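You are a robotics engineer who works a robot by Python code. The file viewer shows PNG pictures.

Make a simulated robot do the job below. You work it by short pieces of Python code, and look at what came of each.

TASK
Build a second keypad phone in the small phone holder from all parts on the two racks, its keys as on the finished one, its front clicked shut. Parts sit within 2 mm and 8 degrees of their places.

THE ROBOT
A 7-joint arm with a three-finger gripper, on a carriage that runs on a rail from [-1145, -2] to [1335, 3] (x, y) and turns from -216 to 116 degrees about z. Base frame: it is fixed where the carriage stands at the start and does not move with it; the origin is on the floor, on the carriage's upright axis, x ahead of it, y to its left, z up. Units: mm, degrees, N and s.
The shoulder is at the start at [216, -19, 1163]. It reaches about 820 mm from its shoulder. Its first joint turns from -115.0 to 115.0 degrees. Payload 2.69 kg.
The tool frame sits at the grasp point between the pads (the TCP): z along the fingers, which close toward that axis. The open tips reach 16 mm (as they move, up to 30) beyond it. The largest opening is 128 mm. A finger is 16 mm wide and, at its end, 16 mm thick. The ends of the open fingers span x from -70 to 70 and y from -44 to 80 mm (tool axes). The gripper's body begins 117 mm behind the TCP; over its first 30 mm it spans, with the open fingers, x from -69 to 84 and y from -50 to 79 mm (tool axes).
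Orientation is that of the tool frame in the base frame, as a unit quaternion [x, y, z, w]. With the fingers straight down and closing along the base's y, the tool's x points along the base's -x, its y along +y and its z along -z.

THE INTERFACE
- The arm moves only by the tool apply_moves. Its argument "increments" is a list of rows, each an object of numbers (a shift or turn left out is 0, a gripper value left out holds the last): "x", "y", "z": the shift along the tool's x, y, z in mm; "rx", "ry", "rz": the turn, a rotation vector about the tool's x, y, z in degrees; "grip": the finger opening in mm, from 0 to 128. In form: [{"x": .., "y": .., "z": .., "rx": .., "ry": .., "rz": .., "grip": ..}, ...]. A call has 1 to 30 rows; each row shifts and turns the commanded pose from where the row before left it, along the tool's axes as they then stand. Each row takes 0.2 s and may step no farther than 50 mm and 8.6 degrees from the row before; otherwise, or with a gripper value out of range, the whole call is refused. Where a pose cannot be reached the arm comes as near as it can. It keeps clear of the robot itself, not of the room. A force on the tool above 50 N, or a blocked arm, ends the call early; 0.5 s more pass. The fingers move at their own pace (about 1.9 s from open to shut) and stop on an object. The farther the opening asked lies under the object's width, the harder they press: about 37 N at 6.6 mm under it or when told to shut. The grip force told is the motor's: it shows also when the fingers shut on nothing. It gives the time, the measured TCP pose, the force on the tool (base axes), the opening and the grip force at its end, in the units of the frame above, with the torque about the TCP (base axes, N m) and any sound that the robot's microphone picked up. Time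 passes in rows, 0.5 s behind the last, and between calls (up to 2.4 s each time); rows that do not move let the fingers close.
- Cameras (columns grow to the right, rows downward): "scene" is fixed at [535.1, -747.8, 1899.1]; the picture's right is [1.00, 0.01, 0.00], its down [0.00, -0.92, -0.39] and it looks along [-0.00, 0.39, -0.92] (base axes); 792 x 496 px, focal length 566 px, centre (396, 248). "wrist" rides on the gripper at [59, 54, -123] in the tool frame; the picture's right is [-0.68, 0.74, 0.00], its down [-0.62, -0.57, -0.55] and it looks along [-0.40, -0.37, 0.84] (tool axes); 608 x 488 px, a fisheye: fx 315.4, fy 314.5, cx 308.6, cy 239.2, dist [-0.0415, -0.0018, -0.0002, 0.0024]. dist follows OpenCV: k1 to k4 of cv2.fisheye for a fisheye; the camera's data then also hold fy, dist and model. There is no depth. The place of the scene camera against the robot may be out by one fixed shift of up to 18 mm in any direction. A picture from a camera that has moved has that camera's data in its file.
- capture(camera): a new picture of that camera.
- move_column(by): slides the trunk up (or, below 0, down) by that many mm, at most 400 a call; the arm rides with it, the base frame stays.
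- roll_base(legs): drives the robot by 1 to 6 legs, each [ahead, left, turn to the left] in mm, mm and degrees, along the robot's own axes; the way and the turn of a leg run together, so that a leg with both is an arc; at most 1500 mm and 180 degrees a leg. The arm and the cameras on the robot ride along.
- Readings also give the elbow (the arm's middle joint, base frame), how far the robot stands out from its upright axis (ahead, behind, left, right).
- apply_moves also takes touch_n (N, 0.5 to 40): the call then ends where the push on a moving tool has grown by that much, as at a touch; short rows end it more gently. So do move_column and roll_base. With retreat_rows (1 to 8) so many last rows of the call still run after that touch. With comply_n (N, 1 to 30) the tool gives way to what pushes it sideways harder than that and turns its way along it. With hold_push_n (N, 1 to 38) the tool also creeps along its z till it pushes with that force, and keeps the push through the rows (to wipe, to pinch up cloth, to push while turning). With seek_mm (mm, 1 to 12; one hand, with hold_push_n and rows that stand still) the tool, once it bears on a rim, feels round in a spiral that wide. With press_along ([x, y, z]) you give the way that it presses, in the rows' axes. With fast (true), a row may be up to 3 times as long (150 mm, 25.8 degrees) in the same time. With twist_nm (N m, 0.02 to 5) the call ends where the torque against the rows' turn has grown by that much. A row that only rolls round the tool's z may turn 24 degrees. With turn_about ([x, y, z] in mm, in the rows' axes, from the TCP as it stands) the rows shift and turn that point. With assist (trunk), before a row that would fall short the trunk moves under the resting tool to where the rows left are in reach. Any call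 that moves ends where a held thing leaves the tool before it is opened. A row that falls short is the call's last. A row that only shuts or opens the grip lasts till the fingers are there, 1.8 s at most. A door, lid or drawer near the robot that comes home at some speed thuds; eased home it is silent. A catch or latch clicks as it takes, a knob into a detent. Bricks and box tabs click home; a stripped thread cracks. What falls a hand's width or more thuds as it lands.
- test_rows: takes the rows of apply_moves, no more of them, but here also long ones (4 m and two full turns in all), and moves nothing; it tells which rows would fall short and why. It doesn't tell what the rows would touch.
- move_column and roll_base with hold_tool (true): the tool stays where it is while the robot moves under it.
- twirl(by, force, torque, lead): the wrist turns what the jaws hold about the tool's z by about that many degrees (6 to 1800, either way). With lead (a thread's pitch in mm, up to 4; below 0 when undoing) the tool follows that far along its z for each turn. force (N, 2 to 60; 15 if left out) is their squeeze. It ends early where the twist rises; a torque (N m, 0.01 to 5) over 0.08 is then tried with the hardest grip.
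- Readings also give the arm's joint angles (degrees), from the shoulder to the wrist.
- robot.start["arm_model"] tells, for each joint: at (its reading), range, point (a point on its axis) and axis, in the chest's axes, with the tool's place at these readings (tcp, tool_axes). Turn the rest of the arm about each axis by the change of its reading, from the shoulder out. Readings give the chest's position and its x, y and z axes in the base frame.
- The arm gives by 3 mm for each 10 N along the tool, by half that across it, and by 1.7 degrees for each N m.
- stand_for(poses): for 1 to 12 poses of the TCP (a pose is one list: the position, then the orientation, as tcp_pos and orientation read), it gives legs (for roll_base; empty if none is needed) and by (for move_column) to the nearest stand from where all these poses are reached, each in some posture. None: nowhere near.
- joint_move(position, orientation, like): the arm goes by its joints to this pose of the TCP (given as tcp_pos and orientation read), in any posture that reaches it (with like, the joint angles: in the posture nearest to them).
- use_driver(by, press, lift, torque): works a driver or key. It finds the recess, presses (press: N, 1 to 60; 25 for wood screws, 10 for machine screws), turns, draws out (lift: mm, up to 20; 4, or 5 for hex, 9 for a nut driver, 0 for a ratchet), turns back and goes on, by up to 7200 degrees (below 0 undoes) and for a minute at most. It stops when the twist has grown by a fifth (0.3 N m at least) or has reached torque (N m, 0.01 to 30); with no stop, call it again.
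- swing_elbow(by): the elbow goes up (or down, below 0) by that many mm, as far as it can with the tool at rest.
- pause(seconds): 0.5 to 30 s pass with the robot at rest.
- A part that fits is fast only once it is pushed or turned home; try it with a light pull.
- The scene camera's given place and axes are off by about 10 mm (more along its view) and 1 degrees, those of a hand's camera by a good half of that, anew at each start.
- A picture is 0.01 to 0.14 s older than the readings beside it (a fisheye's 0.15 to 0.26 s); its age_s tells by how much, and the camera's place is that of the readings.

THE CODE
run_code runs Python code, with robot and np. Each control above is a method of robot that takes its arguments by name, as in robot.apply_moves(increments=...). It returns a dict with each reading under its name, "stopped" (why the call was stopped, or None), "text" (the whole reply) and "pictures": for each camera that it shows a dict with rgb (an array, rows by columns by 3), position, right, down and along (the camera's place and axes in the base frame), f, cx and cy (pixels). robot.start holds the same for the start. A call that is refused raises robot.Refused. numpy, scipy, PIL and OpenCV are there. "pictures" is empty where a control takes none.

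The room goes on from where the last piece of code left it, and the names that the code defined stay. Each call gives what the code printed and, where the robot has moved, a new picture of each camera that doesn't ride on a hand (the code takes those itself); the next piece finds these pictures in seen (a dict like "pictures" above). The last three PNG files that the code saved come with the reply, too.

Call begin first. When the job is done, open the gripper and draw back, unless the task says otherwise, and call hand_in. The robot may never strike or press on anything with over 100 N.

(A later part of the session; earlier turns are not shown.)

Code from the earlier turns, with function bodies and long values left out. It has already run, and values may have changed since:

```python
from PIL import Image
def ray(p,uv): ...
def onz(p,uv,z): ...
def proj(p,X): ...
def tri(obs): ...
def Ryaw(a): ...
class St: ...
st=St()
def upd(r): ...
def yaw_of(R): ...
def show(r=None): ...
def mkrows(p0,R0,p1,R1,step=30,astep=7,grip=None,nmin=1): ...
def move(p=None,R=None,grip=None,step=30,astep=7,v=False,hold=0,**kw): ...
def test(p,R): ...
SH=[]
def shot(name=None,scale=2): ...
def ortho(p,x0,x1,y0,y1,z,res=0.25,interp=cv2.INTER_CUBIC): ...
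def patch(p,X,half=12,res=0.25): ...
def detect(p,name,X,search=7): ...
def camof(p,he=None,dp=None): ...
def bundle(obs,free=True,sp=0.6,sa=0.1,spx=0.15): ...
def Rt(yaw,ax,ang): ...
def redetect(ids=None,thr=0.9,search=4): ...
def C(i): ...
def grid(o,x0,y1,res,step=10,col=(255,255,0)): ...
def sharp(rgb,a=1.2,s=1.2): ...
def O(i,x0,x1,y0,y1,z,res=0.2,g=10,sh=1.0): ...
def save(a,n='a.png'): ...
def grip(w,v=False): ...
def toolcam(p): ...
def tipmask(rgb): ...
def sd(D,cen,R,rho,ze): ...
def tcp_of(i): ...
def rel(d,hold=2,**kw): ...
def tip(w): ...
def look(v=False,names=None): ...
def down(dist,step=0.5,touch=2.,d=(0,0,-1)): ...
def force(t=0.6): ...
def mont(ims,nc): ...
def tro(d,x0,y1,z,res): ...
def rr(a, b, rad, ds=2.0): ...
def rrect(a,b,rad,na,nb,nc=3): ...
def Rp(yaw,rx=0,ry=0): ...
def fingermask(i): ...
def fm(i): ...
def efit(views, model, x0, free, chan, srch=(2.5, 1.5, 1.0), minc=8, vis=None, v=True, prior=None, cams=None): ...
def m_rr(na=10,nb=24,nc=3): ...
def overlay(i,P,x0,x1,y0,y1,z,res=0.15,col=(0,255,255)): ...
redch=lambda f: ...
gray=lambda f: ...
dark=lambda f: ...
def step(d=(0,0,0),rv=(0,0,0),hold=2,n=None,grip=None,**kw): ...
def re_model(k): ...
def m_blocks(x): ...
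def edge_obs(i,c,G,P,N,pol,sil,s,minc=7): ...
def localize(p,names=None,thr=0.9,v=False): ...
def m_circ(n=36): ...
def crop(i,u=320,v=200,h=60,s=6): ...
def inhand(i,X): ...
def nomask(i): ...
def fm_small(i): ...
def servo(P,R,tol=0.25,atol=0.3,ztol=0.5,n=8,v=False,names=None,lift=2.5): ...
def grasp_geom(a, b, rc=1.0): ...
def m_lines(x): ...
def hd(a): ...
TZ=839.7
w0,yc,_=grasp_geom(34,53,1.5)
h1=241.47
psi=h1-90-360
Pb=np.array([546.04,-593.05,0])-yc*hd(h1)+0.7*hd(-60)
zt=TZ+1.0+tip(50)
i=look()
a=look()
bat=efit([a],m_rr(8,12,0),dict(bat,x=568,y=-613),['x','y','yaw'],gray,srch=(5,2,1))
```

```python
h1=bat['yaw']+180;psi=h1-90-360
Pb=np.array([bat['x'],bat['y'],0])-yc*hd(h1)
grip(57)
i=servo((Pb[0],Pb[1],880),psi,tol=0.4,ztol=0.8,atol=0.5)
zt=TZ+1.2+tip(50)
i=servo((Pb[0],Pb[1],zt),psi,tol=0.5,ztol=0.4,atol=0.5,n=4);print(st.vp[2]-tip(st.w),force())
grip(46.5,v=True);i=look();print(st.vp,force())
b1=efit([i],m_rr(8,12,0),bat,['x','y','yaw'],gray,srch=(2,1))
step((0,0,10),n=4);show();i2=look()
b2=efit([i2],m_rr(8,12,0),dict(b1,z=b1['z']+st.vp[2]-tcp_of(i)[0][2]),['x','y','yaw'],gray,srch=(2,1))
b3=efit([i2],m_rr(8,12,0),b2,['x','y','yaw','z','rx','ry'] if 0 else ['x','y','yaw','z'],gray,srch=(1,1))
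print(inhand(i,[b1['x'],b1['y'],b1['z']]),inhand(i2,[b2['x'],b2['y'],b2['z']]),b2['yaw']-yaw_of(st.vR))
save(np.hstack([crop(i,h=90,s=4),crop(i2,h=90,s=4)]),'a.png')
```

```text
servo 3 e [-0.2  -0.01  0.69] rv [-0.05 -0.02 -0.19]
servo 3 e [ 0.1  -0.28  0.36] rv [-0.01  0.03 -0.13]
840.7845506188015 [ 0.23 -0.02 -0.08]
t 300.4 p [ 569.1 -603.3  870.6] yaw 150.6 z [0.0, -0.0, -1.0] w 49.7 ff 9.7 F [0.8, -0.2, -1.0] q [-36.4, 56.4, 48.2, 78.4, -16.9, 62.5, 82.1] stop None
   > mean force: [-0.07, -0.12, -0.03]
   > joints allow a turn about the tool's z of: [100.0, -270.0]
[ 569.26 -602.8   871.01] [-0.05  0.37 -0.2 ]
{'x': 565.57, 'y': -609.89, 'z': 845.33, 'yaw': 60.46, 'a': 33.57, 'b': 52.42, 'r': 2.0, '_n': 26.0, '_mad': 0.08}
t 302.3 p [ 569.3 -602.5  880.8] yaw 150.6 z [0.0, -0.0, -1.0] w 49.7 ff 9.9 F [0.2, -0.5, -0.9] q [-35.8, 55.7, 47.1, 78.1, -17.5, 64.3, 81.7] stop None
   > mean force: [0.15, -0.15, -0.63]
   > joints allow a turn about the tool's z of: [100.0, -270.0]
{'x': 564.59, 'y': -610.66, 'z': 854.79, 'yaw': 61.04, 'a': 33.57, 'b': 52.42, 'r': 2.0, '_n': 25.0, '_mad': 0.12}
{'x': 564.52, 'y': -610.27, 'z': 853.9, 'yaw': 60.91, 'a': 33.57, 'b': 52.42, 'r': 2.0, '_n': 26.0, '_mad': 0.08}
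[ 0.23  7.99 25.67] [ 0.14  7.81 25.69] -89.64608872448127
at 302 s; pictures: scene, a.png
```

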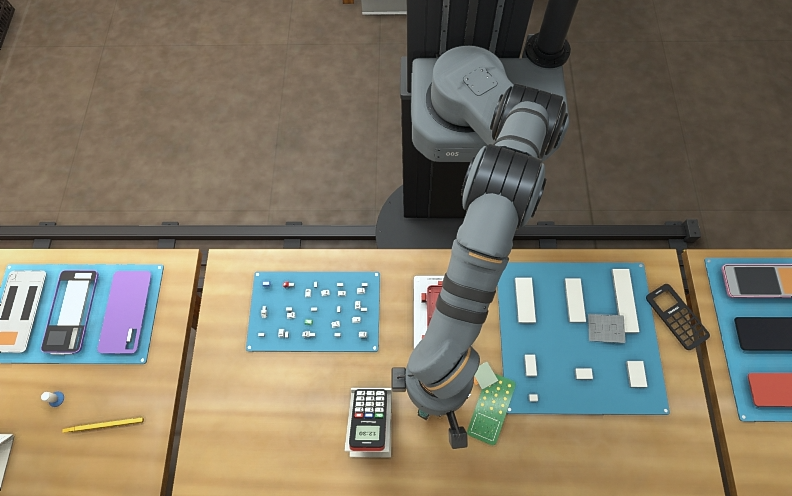

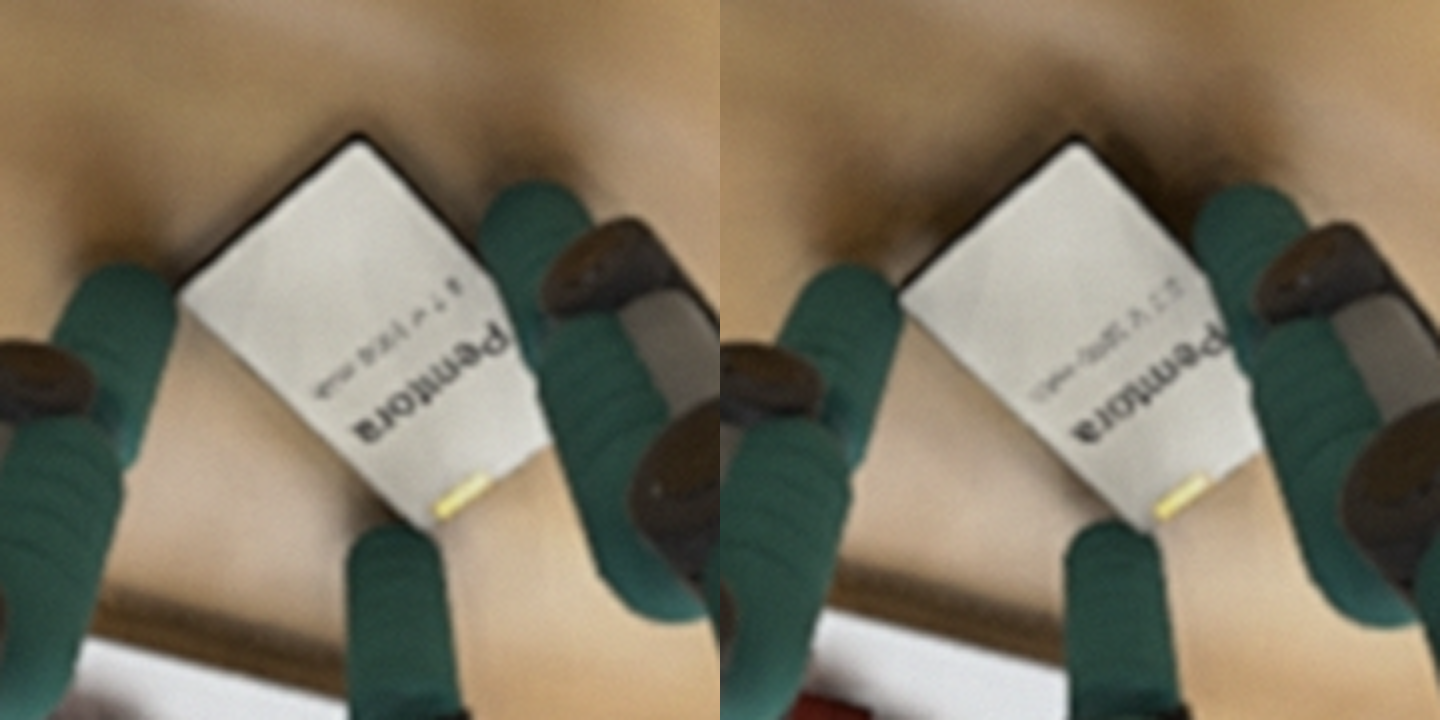

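```python
off=np.array([0.2,7.9,25.7]);psi=-90.1
step((0,0,35),n=3)
T=np.array([586.0,-438.3,0])-Ryaw(psi)@off
move((T[0],T[1],914),psi,step=20,astep=6,hold=2)
i=servo((T[0],T[1],906),psi,tol=0.3,ztol=0.8,atol=0.3)
b2=efit([i],m_rr(8,12,0),dict(bat,x=586,y=-438.3,yaw=180,z=st.vp[2]-25.7),['x','y','yaw'],gray,srch=(2,1))
r=down(5,step=0.4,touch=2.5);show();i=look();print(st.vp-T,st.vp[2]-tip(st.w),force())
b2=efit([i],m_rr(8,12,0),dict(bat,x=586,y=-438.3,yaw=180,z=st.vp[2]-25.7),['x','y','yaw'],gray,srch=(2,1))
save(overlay(i,m_rr(8,12,0)(b2)[0],550,622,-480,-395,b2['z'],0.1),'a.png')
```

```text
servo 7 e [ 0.   -0.37  0.56] rv [-0.14  0.17  0.08]
{'x': 585.69, 'y': -438.04, 'z': 879.74, 'yaw': 179.94, 'a': 33.57, 'b': 52.42, 'r': 2.0, '_n': 25.0, '_mad': 0.09}
t 317.3 p [ 577.3 -438.9  901.6] yaw -90.2 z [0.001, 0.001, -1.0] w 49.7 ff 10.6 F [-0.2, -0.9, -0.1] q [-36.5, 66.5, 19.9, 125.1, -10.4, 40.7, -40.7] stop stopped in row 7: the force on the tool changed by as much as was asked; the commanded pose now lies on the row's line, as far along as the tool got
   > joints allow a turn about the tool's z of: [210.0, -140.0]
   > stopped in row 7: the force on the tool changed by as much as was asked; the commanded pose now lies on the row's line, as far along as the tool got
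[ -1.     0.35 877.03] 872.3933413128443 [-0.16  0.23  0.1 ]
{'x': 584.73, 'y': -438.08, 'z': 877.03, 'yaw': 179.97, 'a': 33.57, 'b': 52.42, 'r': 2.0, '_n': 25.0, '_mad': 0.09}
at 318 s; pictures: scene, a.png
```

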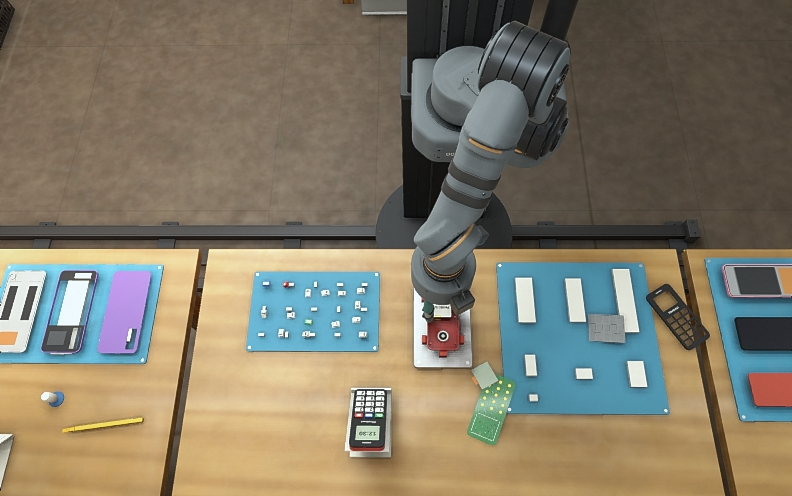

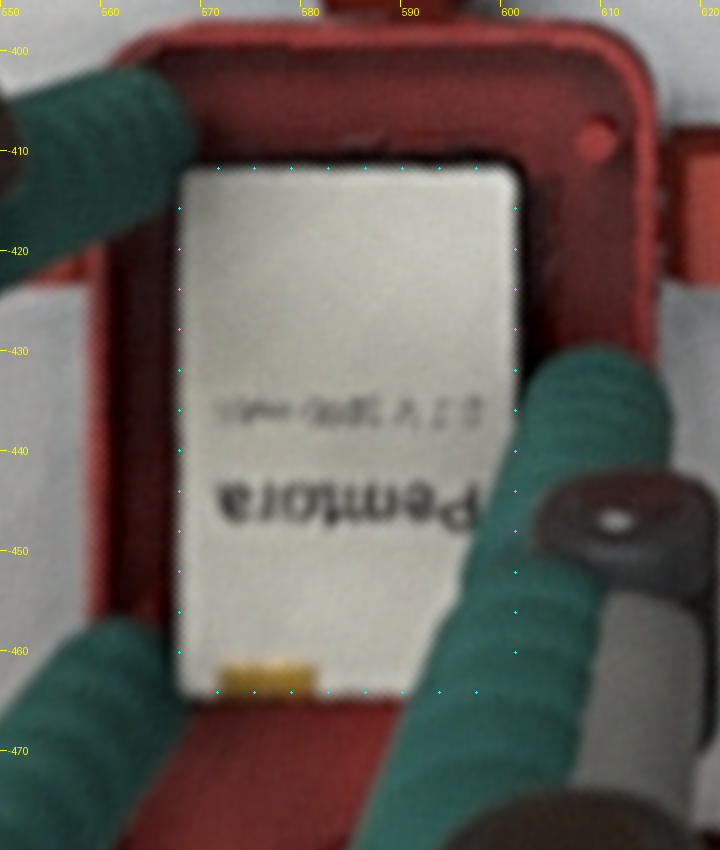

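```python
T2=st.vp+[1.2,-0.22,0.7]
i=servo(T2,psi,tol=0.25,ztol=0.5,atol=0.3,v=True)
b2=efit([i],m_rr(8,12,0),dict(bat,x=586,y=-438.3,yaw=180,z=st.vp[2]-25.7),['x','y','yaw'],gray,srch=(2,1))
if abs(b2['x']-586)<0.5 and abs(b2['y']+438.3)<0.5:
    grip(55,v=True)
    step((0,0,12),n=3);show();grip(100)
    a=look()
    move((600,-440,915),-170,hold=3);b=look()
    b3=efit([a,b],m_rr(8,12,0),dict(bat,x=586,y=-438.3,yaw=180,z=870.3,rx=0,ry=0),['x','y','yaw','z','rx','ry'],gray,srch=(2,1))
    save(mont([O(j,550,622,-525,-395,870.3,0.15) for j in (a,b)],2),'a.png')
```

```text
servo 147 [ 1.25 -0.84  0.69] [-0.14  0.21  0.1 ]
  servo 148 [ 0.02 -0.26 -0.1 ] [-0.13  0.22  0.08]
  servo 149 [-0.55  0.42 -0.74] [-0.11  0.2   0.06]
  servo 150 [-0.08  0.1   0.16] [-0.14  0.2   0.09]
servo 3 e [-0.08  0.1   0.16] rv [-0.14  0.2   0.09]
{'x': 586.04, 'y': -438.41, 'z': 877.57, 'yaw': 180.06, 'a': 33.57, 'b': 52.42, 'r': 2.0, '_n': 25.0, '_mad': 0.08}
t 321.8 p [ 577.4 -437.9  901.8] yaw -90.3 z [0.001, 0.001, -1.0] w 54.8 ff 0.2 F [0.2, 0.3, -0.2] q [-36.6, 66.3, 19.9, 125.2, -10.4, 40.7, -40.4] stop None
   > mean force: [0.04, 0.05, 0.36]
   > joints allow a turn about the tool's z of: [210.0, -140.0]
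t 322.9 p [ 578.7 -437.9  914.5] yaw -90.3 z [0.001, 0.001, -1.0] w 54.8 ff 0.0 F [-0.2, 1.0, 0.6] q [-36.0, 65.6, 17.9, 124.5, -11.3, 43.8, -41.1] stop None
   > mean force: [-0.09, 0.31, -0.15]
   > joints allow a turn about the tool's z of: [210.0, -140.0]
{'x': 586.21, 'y': -438.12, 'z': 871.32, 'yaw': 180.0, 'a': 33.57, 'b': 52.42, 'r': 2.0, '_n': 80.0, '_mad': 0.06, 'rx': 0.09, 'ry': -0.07}
at 327 s; pictures: scene, a.png
```

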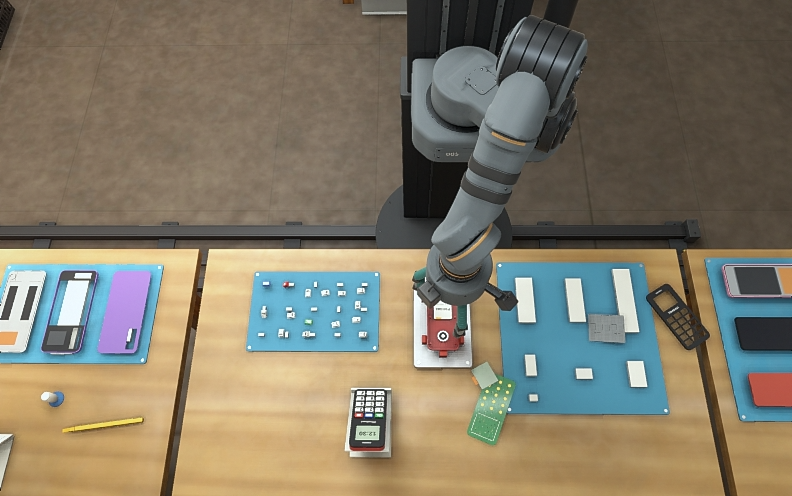

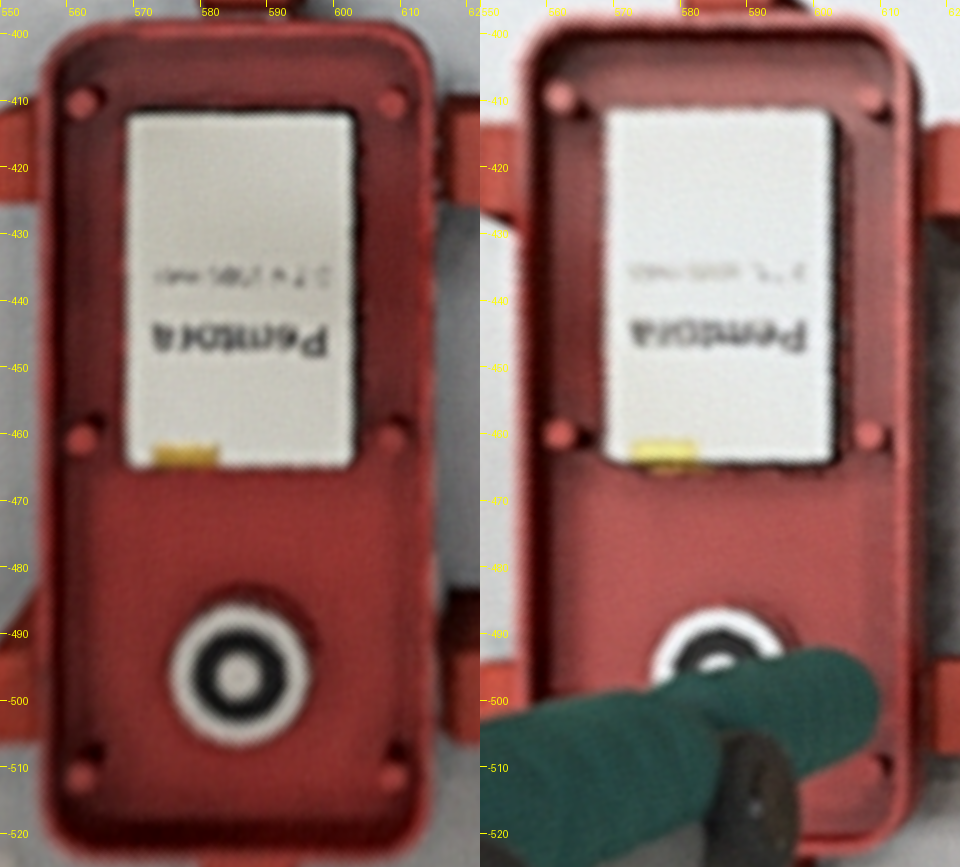

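```python
move((586,-438.3,912),-90,grip=8,hold=2);grip(8)
i=servo((586,-438.3,903),-90,tol=0.8,ztol=1,atol=2)
r=down(8,step=0.4,touch=3);show();i=look();print(st.vp[2]-tip(st.w),force())
def press(Fmax,stepz=0.7,n=20,stop_snap=True):
    heard=False
    for k in range(n):
        r=step((0,0,-stepz),hold=2)
        F=np.array(r['mean force']);h=[l for l in r['text'].split('\n') if l.startswith('heard')]
        print('  press',k,F,st.p[2],h,r['stopped'] or '')
        if h: heard=True
        if (h and stop_snap) or F[2]>Fmax or r['stopped']: break
    return heard
press(14)
i=look();print(st.vp[2]-tip(st.w))
```

```text
servo 2 e [ 0.34 -0.55 -0.33] rv [-0.    0.18 -0.06]
t 335.7 p [ 586.9 -438.   898.7] yaw -90.1 z [-0.001, -0.001, -1.0] w 6.9 ff 0.1 F [0.2, 0.0, 0.8] q [-36.8, 65.1, 19.7, 126.6, -9.9, 39.0, -38.9] stop stopped in row 14: the force on the tool changed by as much as was asked; the commanded pose now lies on the row's line, as far along as the tool got
   > joints allow a turn about the tool's z of: [210.0, -140.0]
   > heard: snap
   > stopped in row 14: the force on the tool changed by as much as was asked; the commanded pose now lies on the row's line, as far along as the tool got
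870.9841659195188 [ 0.05 -0.08  0.58]
  press 0 [ 0.12 -0.03  2.81] 898.6 [] 
  press 1 [ 0.09 -0.12  5.44] 898.5 [] 
  press 2 [0.23 0.63 7.64] 898.5 [] 
  press 3 [0.94 0.08 7.96] 898.5 [] 
  press 4 [0.59 0.29 8.11] 898.5 [] 
  press 5 [ 0.29  0.4  10.39] 898.4 [] 
  press 6 [ 0.13  0.03 10.62] 898.4 [] 
  press 7 [ 0.83 -0.45 13.64] 898.3 [] 
  press 8 [ 1.08  0.17 16.11] 898.3 [] 
870.6161302701028
at 343 s; pictures: scene
```

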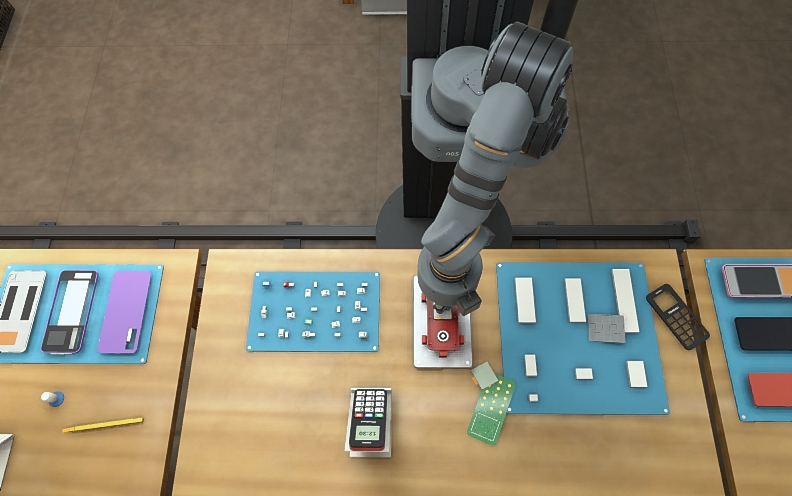

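```python
step((0,0,22),n=3);grip(128)
ids=[]
for pos,yaw in [((660,-600,905),-60),((650,-610,900),-135),((680,-590,900),-200),((690,-640,895),-20),((660,-650,895),-100)]:
    move(pos,yaw,hold=3);ids.append(look(v=True))
PV=ids;print(ids)
save(mont([O(i,620,725,-690,-530,846,0.18) for i in ids],3),'a.png')
```

```text
loc 158 89 ['k2', 'h3', 'h4', 'b4'] [ 1.47 -0.23  0.01 -0.02  0.02 -0.04] mad 0.09
loc 159 100 ['b4'] [ 1.46 -1.26  0.31 -0.05 -0.08 -0.06] mad 0.08
loc 160 123 ['b4'] [-0.66 -1.2  -0.39 -0.04 -0.06 -0.04] mad 0.16
loc 161 67 ['b4'] [-0.34 -0.59 -0.15 -0.14  0.06 -0.02] mad 0.13
loc 162 65 ['b4'] [-0.68 -0.96 -1.98 -0.26  0.03  0.04] mad 0.13
[158, 159, 160, 161, 162]
at 358 s; pictures: scene, a.png
```

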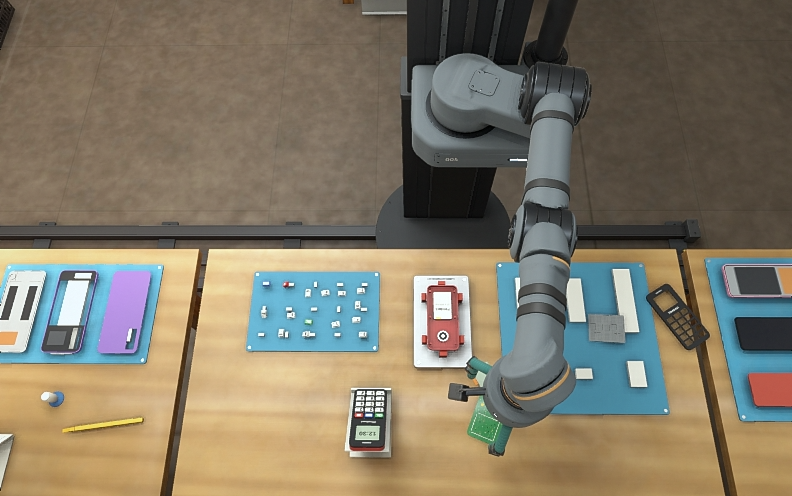

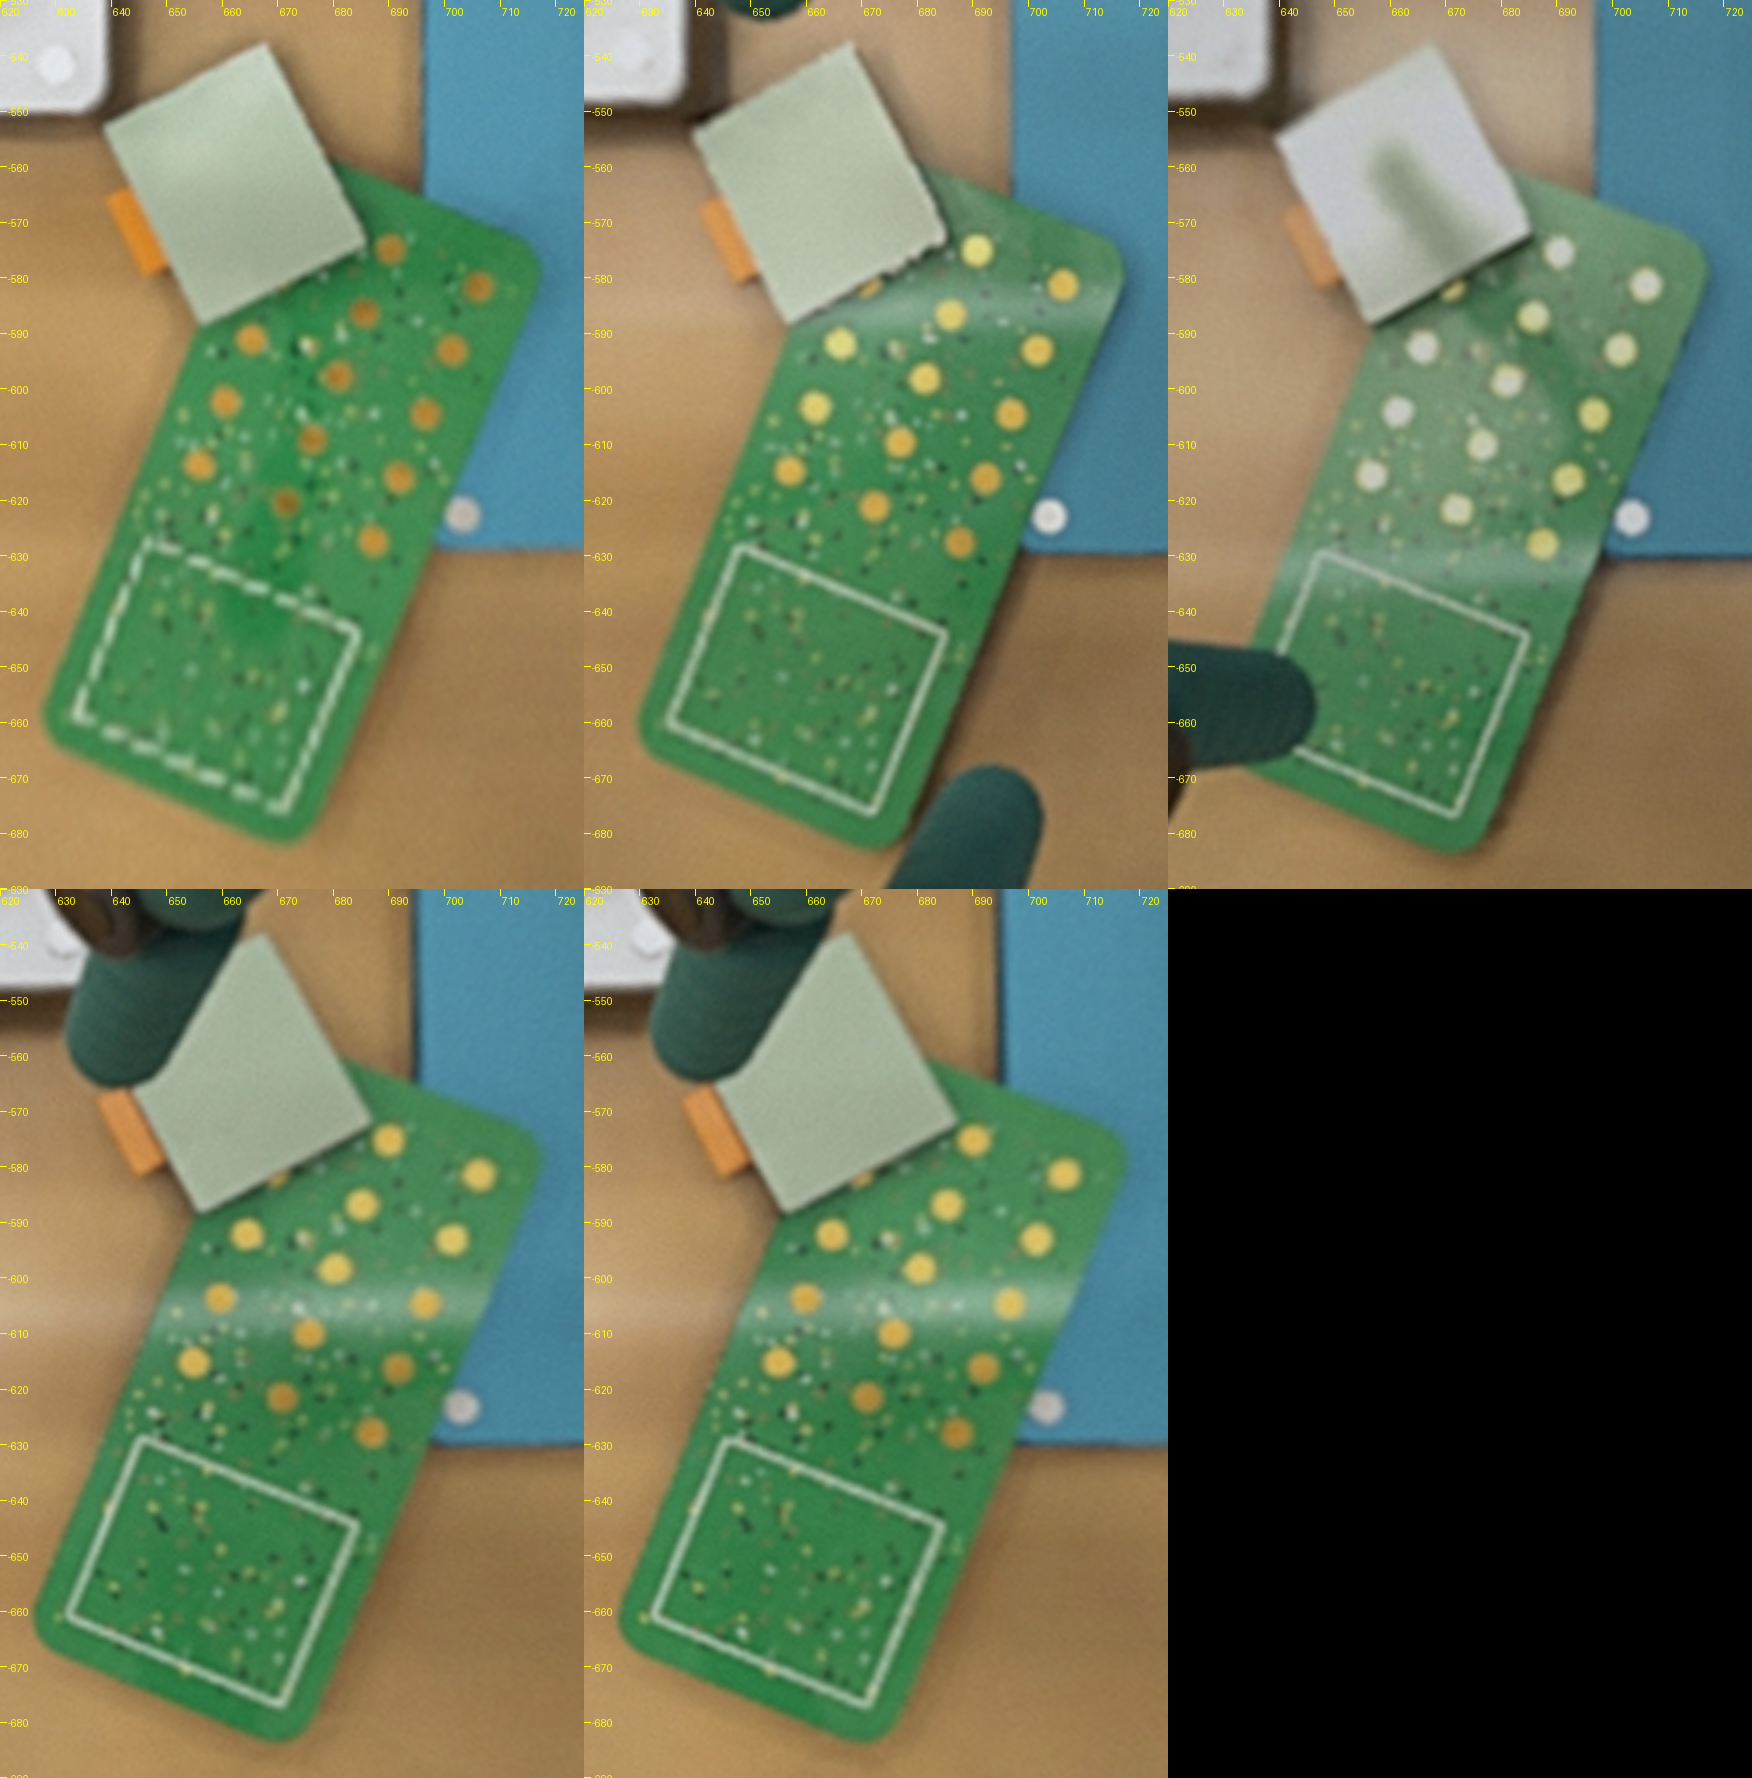

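```python
print(st.r['text'])
for i in PV: print(i,SH[i]['tp'],yaw_of(SH[i]['tR']),SH[i]['q'])
```

```text
time: 357.8
tcp_pos: [684.4, -620.9, 899.6]
orientation: [-0.375, 0.927, 0.001, 0.0]
contact_force: [0.0, -0.2, 0.4]
ft_torque: [-0.02, -0.01, -0.01]
width: 127.6
finger_force: 0.1
joint angles: [-67.6, 77.7, 76.9, 3.9, -43.0, 123.5, 172.5]
elbow: [723.7, -396.1, 1105.5]
out of reach, approached as far as the arm can: row 1 (row 1: joint 4, 7 at its end (1 is at the shoulder); short by 2.0 mm and 5.0 degrees)
joints allow a turn about the tool's z of: [0.0, -360.0]
trunk travel left (down, up): [-698.0, 292.0]
robot x, y, heading: [627.2, -0.0, -90.3]
stands out: [710.0, 218.0, 914.0, 1988.0]
chest position: [632.4, 1.4, 1075.6]
chest axes: [[-0.0061, -1.0, 0.0004], [1.0, -0.0061, 0.0], [0.0001, 0.0004, 1.0]]
158 [ 658.3 -599.   906.2] -60.15805173827646 [-28.9  35.5  37.3  90.6 -16.2  61.1 -53.4]
159 [ 650.  -610.5  898.2] -135.0776485911179 [-37.1  47.   43.4  80.8 -17.7  65.8  16.9]
160 [ 682.2 -591.2  901.9] 159.85133453979446 [-48.6  57.2  42.3  82.2 -17.7  64.7  83.5]
161 [ 685.4 -621.7  898. ] 45.53945326881061 [-69.1  79.2  77.3   4.6 -41.4 121.  172.5]
162 [ 684.4 -620.9  899.6] 44.04969186793857 [-67.6  77.7  76.9   3.9 -43.  123.5 172.5]
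at 358 s; pictures: none, as the robot has not moved
```

```python
def move(p=None,R=None,grip=None,step=30,astep=7,v=False,hold=0,**kw):
    p=st.p if p is None else np.array(p,float)
    if R is None: R=st.R
    elif np.isscalar(R): R=Ryaw(R)
    d=(yaw_of(R)-yaw_of(st.R)+180)%360-180
    opts=[x for x in (d,d-360,d+360) if abs(st.q[6]-x)<160] or [min((d,d-360,d+360),key=lambda x:abs(st.q[6]-x))]
    d=min(opts,key=abs);n=int(np.ceil(abs(d)/120)) or 1
    rows=[];p0=st.p;R0=st.R;y0=yaw_of(st.R)
    for k in range(1,n+1):
        pk=st.p+(p-st.p)*k/n;Rk=R if k==n else Ryaw(y0+d*k/n)
        rows+=mkrows(p0,R0,pk,Rk,step,astep,grip);p0,R0=pk,Rk
    rows+=[{}]*hold
    for i in range(0,len(rows),30):
        r=upd(robot.apply_moves(increments=rows[i:i+30],**kw))
        if r['stopped'] or 'out of reach' in r['text']: show();break
    if v: show()
    return r
move((680,-590,910),140,v=True)
move((660,-630,900),-100,hold=3,v=True);PV.append(look(v=True))
dsp=efit(PV,m_rr(10,8,0),dict(x=662.3,y=-563,z=846,yaw=117,a=39.5,b=32.5,r=1.5,rx=0,ry=0),['x','y','z','yaw','a','b','rx','ry'],lambda f:f[...,2],minc=6)
grn=lambda f:f[...,1]-f[...,0]
pcb=efit(PV,m_rr(10,24,3),dict(x=672.5,y=-617.5,z=844,yaw=-22,a=52,b=118,r=8,rx=0,ry=0),['x','y','z','yaw','a','b','r','rx','ry'],lambda f:-f[...,0],minc=5)
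print(Rp(dsp['yaw'],dsp['rx'],dsp['ry'])[:,2],Rp(pcb['yaw'],pcb['rx'],pcb['ry'])[:,2])
P=np.vstack([m_rr(10,8,0)(dsp)[0],m_rr(10,24,3)(pcb)[0]])
save(mont([overlay(i,P,620,725,-690,-530,846,0.18) for i in (159,161,PV[-1])],3),'a.png')
```

```text
t 360.9 p [ 678.3 -591.6  908.4] yaw 140.2 z [-0.003, -0.001, -1.0] w 127.6 ff 0.1 F [0.9, 0.0, -0.7] q [-79.1, 90.7, 67.1, 26.8, -32.7, 104.0, 85.2] stop None
   > joints allow a turn about the tool's z of: [100.0, -270.0]
t 365.1 p [ 661.1 -628.7  898.2] yaw -100.2 z [0.003, 0.005, -1.0] w 127.6 ff 0.1 F [0.4, 0.6, -0.1] q [-59.6, 71.5, 60.9, 42.3, -27.4, 92.1, -29.3] stop None
   > mean force: [0.09, -0.22, -0.5]
   > joints allow a turn about the tool's z of: [210.0, -150.0]
loc 163 56 ['h4', 'b4'] [-0.16  0.5   0.88 -0.05  0.01  0.22] mad 0.09
{'x': 661.99, 'y': -563.08, 'z': 845.99, 'yaw': 117.61, 'a': 40.17, 'b': 34.08, 'r': 1.5, 'rx': -4.5, 'ry': 4.04, '_n': 190.0, '_mad': 0.08}
{'x': 672.4, 'y': -620.61, 'z': 843.08, 'yaw': -22.11, 'a': 54.78, 'b': 120.68, 'r': 8.08, 'rx': 1.26, 'ry': -2.0, '_n': 316.0, '_mad': 0.17}
[-0.1   0.03  0.99] [-0.04 -0.01  1.  ]
at 365 s; pictures: scene, a.png
```

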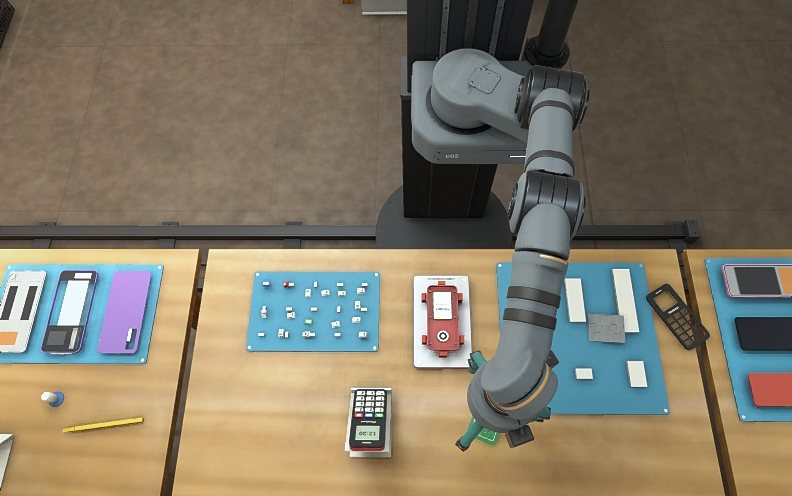

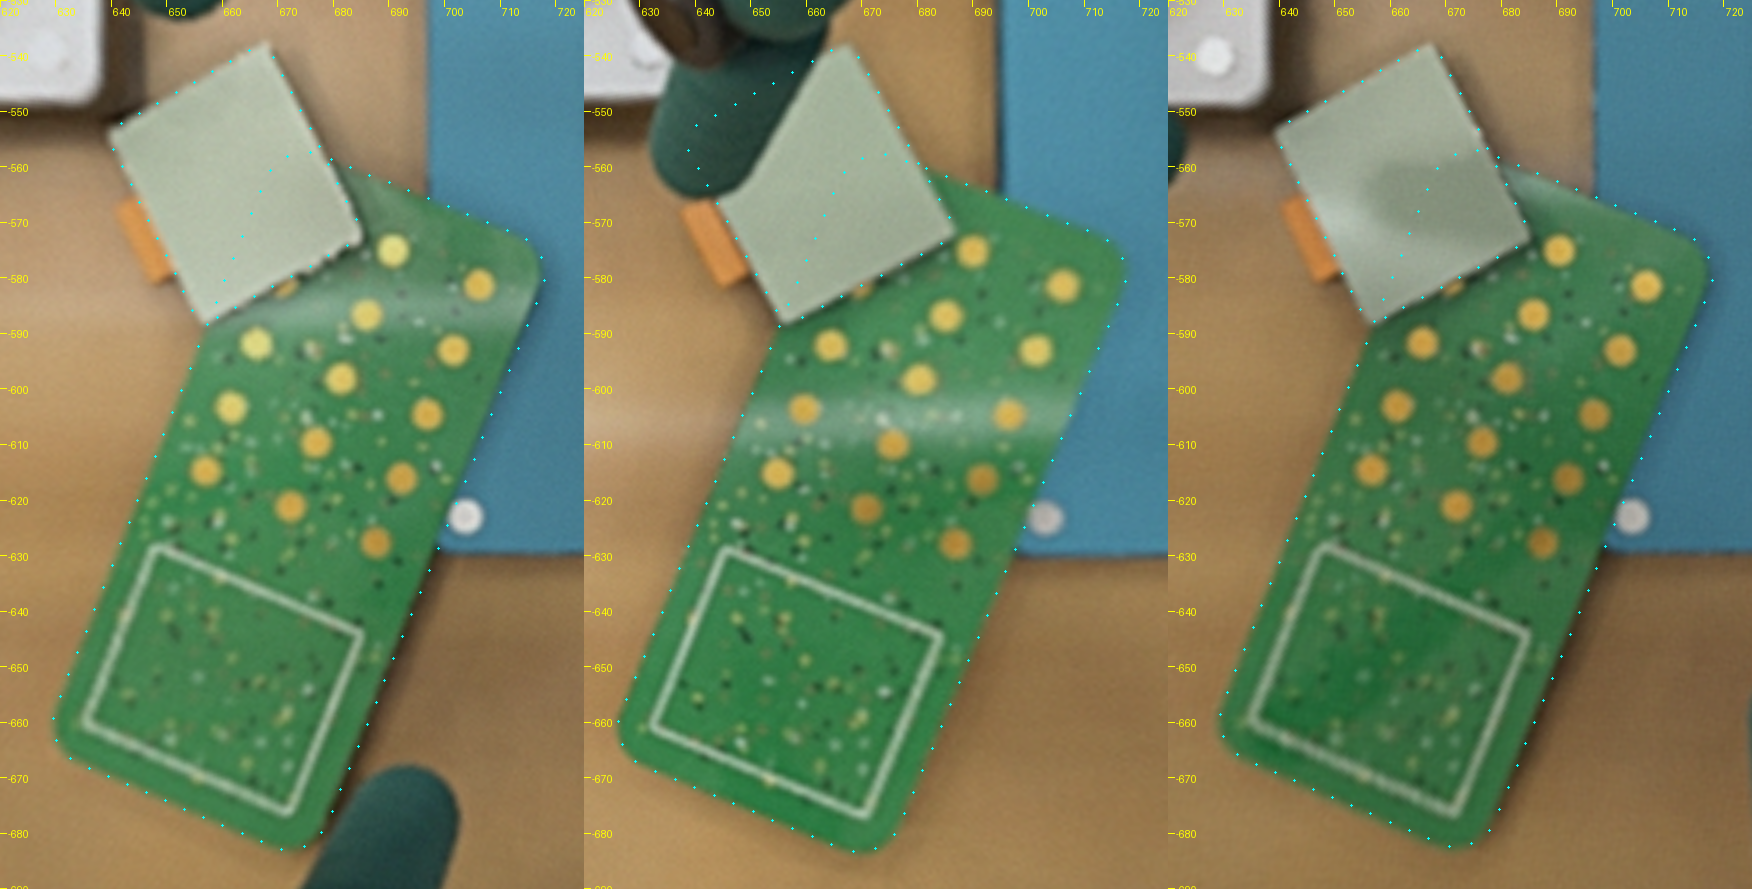

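```python
move((662,-563,895),-100,grip=5,hold=2);grip(5)
i=servo((660,-564,879),-100,tol=0.8,ztol=1,atol=2)
r=down(8,step=0.4,touch=2.5);show();i=look();print(st.vp[2]-tip(st.w),force())
d=hd(212)*62;t=st.R.T@d/30
r=upd(robot.apply_moves(increments=[dict(x=t[0],y=t[1])]*30,hold_push_n=3));show()
i=look();print(st.vp,st.vp[2]-tip(st.w),force())
step((0,0,25),n=3);grip(100);a=look()
save(O(a,560,730,-690,-530,843.3,0.16),'a.png')
```

```text
servo 2 e [ 0.31 -0.13  0.33] rv [-0.2  -0.22  0.29]
t 373.1 p [ 659.6 -564.1  872.6] yaw -100.2 z [-0.008, 0.004, -1.0] w 4.3 ff 0.0 F [0.6, 0.3, 2.2] q [-79.9, 94.1, 59.4, 52.3, -23.6, 81.0, -27.2] stop None
   > joints allow a turn about the tool's z of: [210.0, -150.0]
845.6354810702755 [ 0.05 -0.14  2.52]
t 380.1 p [ 608.5 -597.3  870.8] yaw -100.4 z [-0.006, 0.008, -1.0] w 4.3 ff 0.0 F [0.7, 0.5, 3.0] q [-65.3, 84.1, 61.9, 47.5, -24.7, 83.9, -32.9] stop None
   > joints allow a turn about the tool's z of: [220.0, -150.0]
[ 609.9  -596.77  870.47] 843.0092354082752 [ 0.24 -0.36  2.46]
at 383 s; pictures: scene, a.png
```

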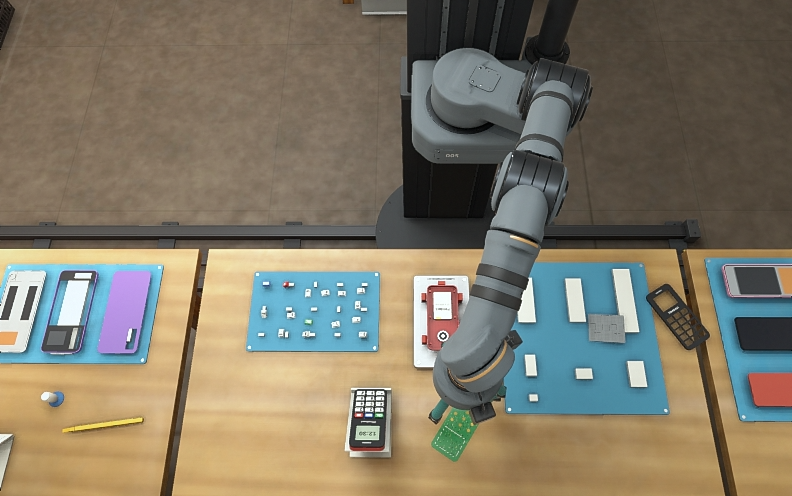

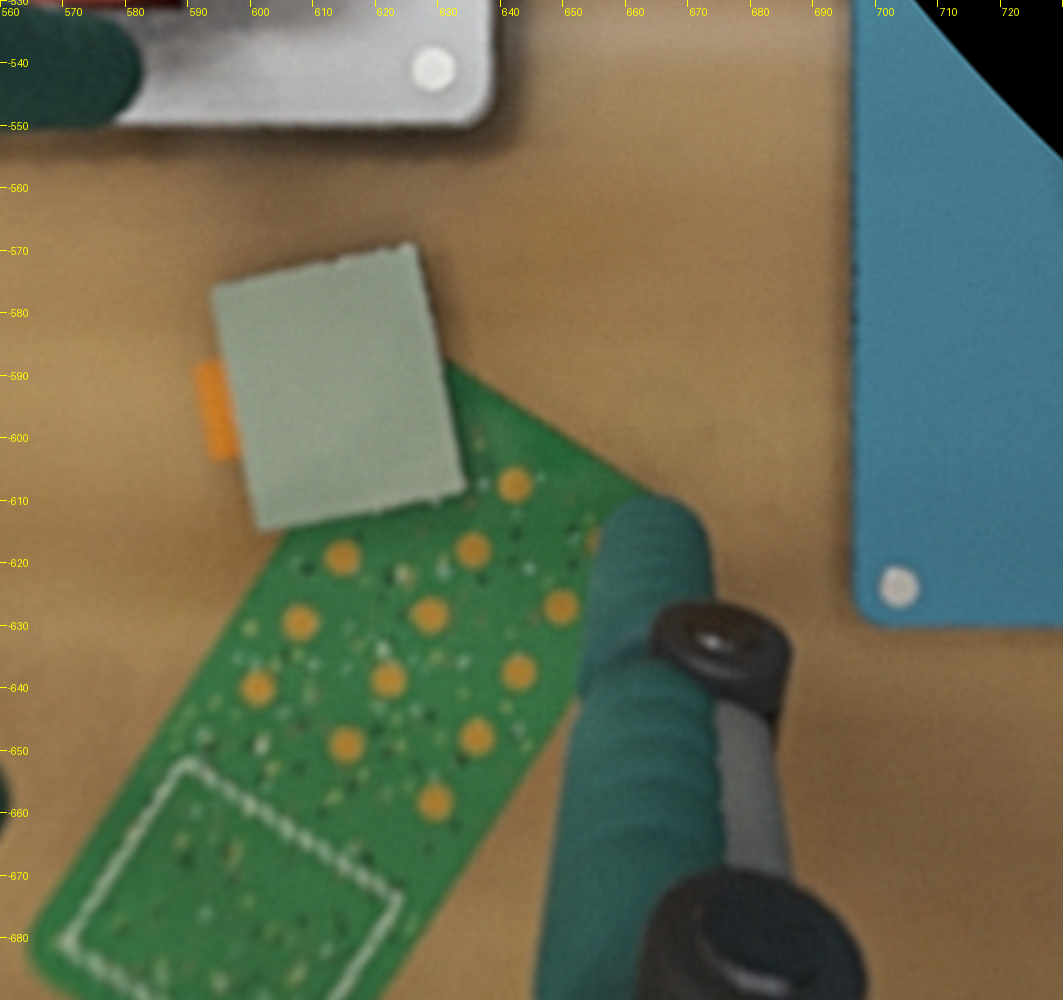

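```python
grip(128);ids=[]
for pos,yaw in [((612,-620,900),-60),((612,-610,898),-135),((630,-610,898),-200)]:
    move(pos,yaw,hold=3);ids.append(look(v=True))
PV=ids
dsp=efit(PV,m_rr(10,8,0),dict(dsp,x=614.2,y=-592,z=844,yaw=102,rx=0,ry=0),['x','y','z','yaw','a','b','rx','ry'],lambda f:f[...,2],minc=6)
pcb=efit(PV,m_rr(10,24,3),dict(pcb,x=615.5,y=-646,z=841.6,yaw=-32.5,rx=0,ry=0),['x','y','z','yaw','a','b','r','rx','ry'],lambda f:-f[...,0],minc=5,srch=(4,2,1))
print(Rp(dsp['yaw'],dsp['rx'],dsp['ry'])[:,2]*57.3,Rp(pcb['yaw'],pcb['rx'],pcb['ry'])[:,2]*57.3)
P=np.vstack([m_rr(10,8,0)(dsp)[0],m_rr(10,24,3)(pcb)[0]])
save(mont([overlay(i,P,555,675,-715,-555,843,0.2) for i in PV],3),'a.png')
print(grasp_geom(34,40,0.3),grasp_geom(40,34,0.3))
```

```text
loc 170 75 ['k2', 'h4'] [ 0.42  0.45  0.4  -0.03  0.01  0.07] mad 0.09
loc 171 67 ['b4'] [ 0.96  0.53  1.76 -0.09 -0.4  -0.03] mad 0.11
loc 172 65 ['k2', 'b4'] [ 0.16 -0.17 -0.23 -0.05  0.14 -0.12] mad 0.10
{'x': 613.99, 'y': -591.96, 'z': 844.13, 'yaw': 101.97, 'a': 40.31, 'b': 34.25, 'r': 1.5, 'rx': -2.08, 'ry': 1.7, '_n': 107.0, '_mad': 0.08}
{'x': 615.45, 'y': -649.5, 'z': 841.3, 'yaw': -32.95, 'a': 53.86, 'b': 120.1, 'r': 7.7, 'rx': 0.17, 'ry': 0.2, '_n': 199.0, '_mad': 0.08}
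[-2.38  1.24 57.24] [ 0.07 -0.25 57.3 ]
(np.float64(45.599999999954775), np.float64(5.799999999977388), np.float64(57.16615238851345)) (np.float64(41.71999999995279), np.float64(0.8599999999763952), np.float64(90.0))
at 392 s; pictures: scene, a.png
```

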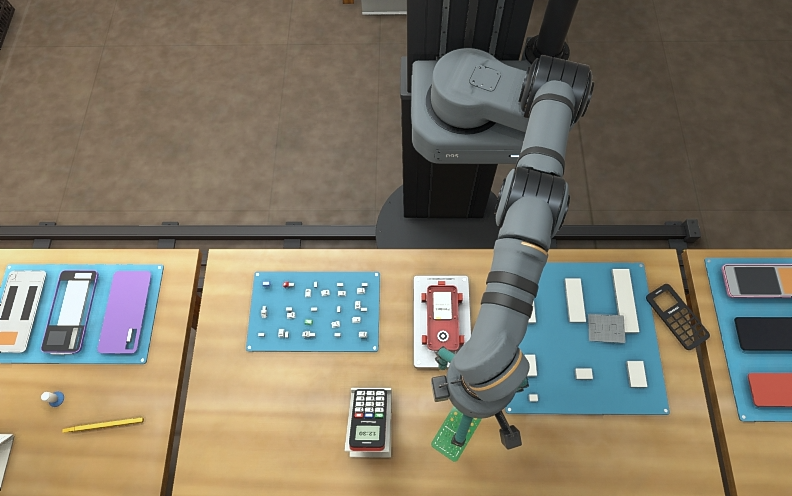

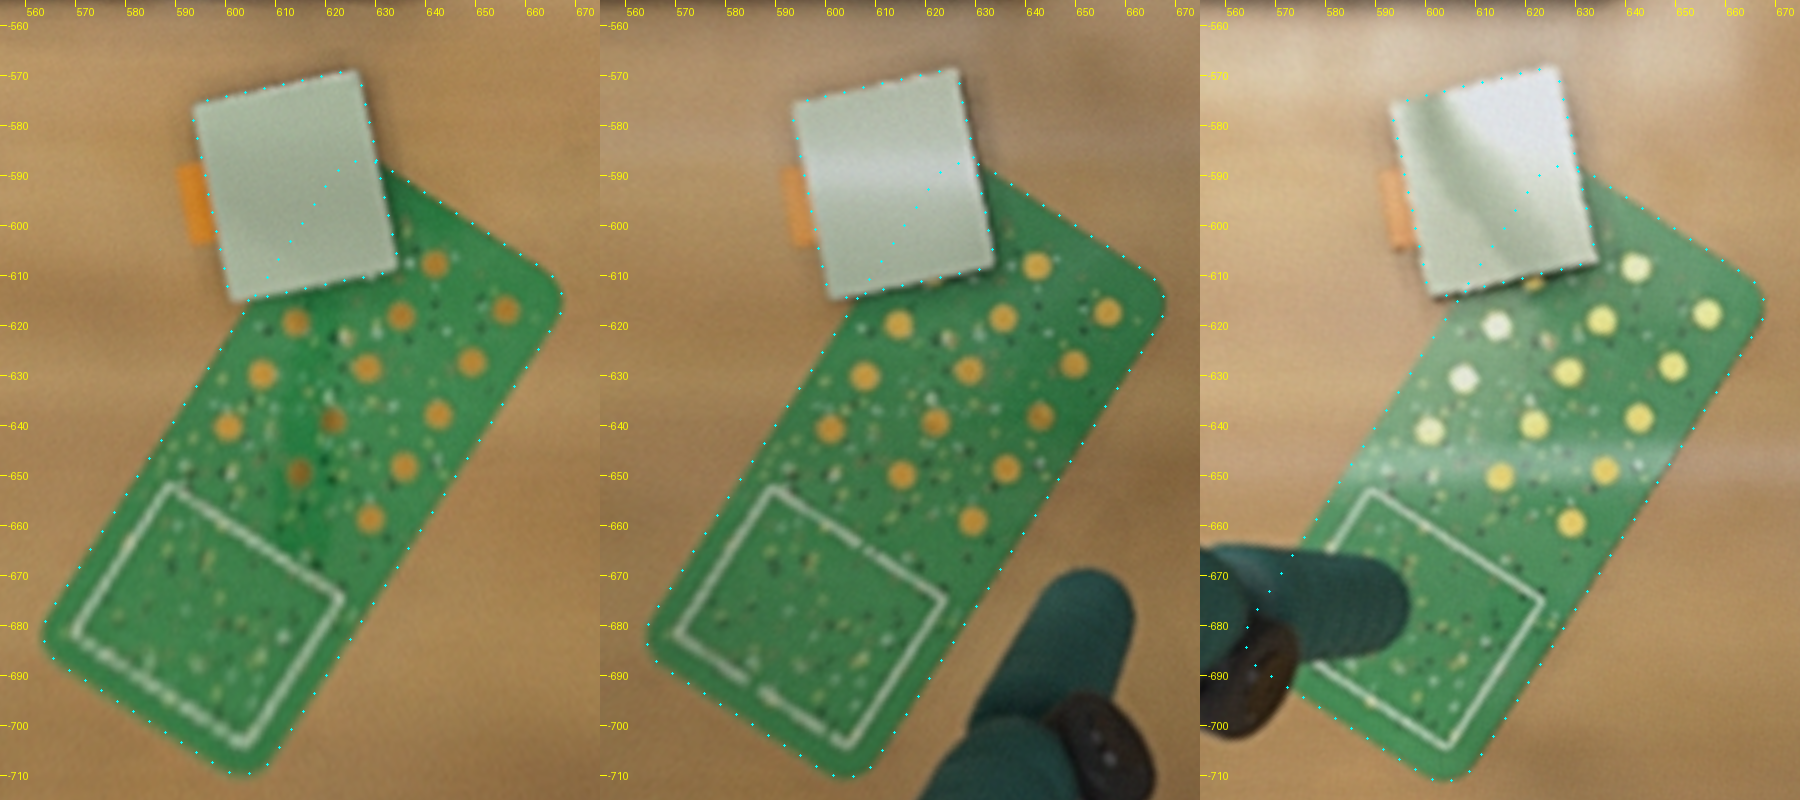

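```python
Rd=Rp(dsp['yaw'],dsp['rx'],dsp['ry'])
Rg=Rd@Ryaw(-90)   # tool y along display +x (heading 102)
print(yaw_of(Rg),Rg[:,1])
cen=np.array([dsp['x'],dsp['y'],dsp['z']])
Pg=cen-0.86*Rg[:,1]+Rd[:,2]*(30.4-3.0)
move((620,-600,905),-100);move(Pg+[0,0,20],Rg,grip=48,hold=2,v=True);grip(48)
i=servo(Pg+[0,0,5],Rg,tol=0.4,ztol=0.8,atol=0.4)
r=down(7,step=0.4,touch=2.5);show();i=look();print(st.vp-Pg,force())
save(crop(i,h=90,s=5),'a.png')
```

```text
11.969625490320187 [-0.21  0.98 -0.03]
t 398.9 p [ 615.2 -592.1  892.4] yaw 11.9 z [0.036, -0.02, -0.999] w 48.3 ff 0.0 F [0.5, -0.8, -0.2] q [-61.7, 81.3, 55.3, 60.2, -18.6, 75.7, -144.4] stop None
   > mean force: [0.06, 0.36, -0.37]
   > joints allow a turn about the tool's z of: [330.0, -30.0]
servo 2 e [ 0.12  0.26 -0.6 ] rv [-0.12 -0.09  0.13]
t 404.9 p [ 613.3 -591.3  870.9] yaw 11.8 z [0.036, -0.02, -0.999] w 48.3 ff 0.0 F [0.9, -0.9, 1.4] q [-62.5, 82.4, 57.6, 59.6, -17.9, 73.7, -143.7] stop stopped in row 16: the force on the tool changed by as much as was asked; the commanded pose now lies on the row's line, as far along as the tool got
   > joints allow a turn about the tool's z of: [330.0, -30.0]
   > stopped in row 16: the force on the tool changed by as much as was asked; the commanded pose now lies on the row's line, as far along as the tool got
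[ 0.84  0.01 -0.2 ] [0.17 0.01 0.7 ]
at 405 s; pictures: scene, a.png
```

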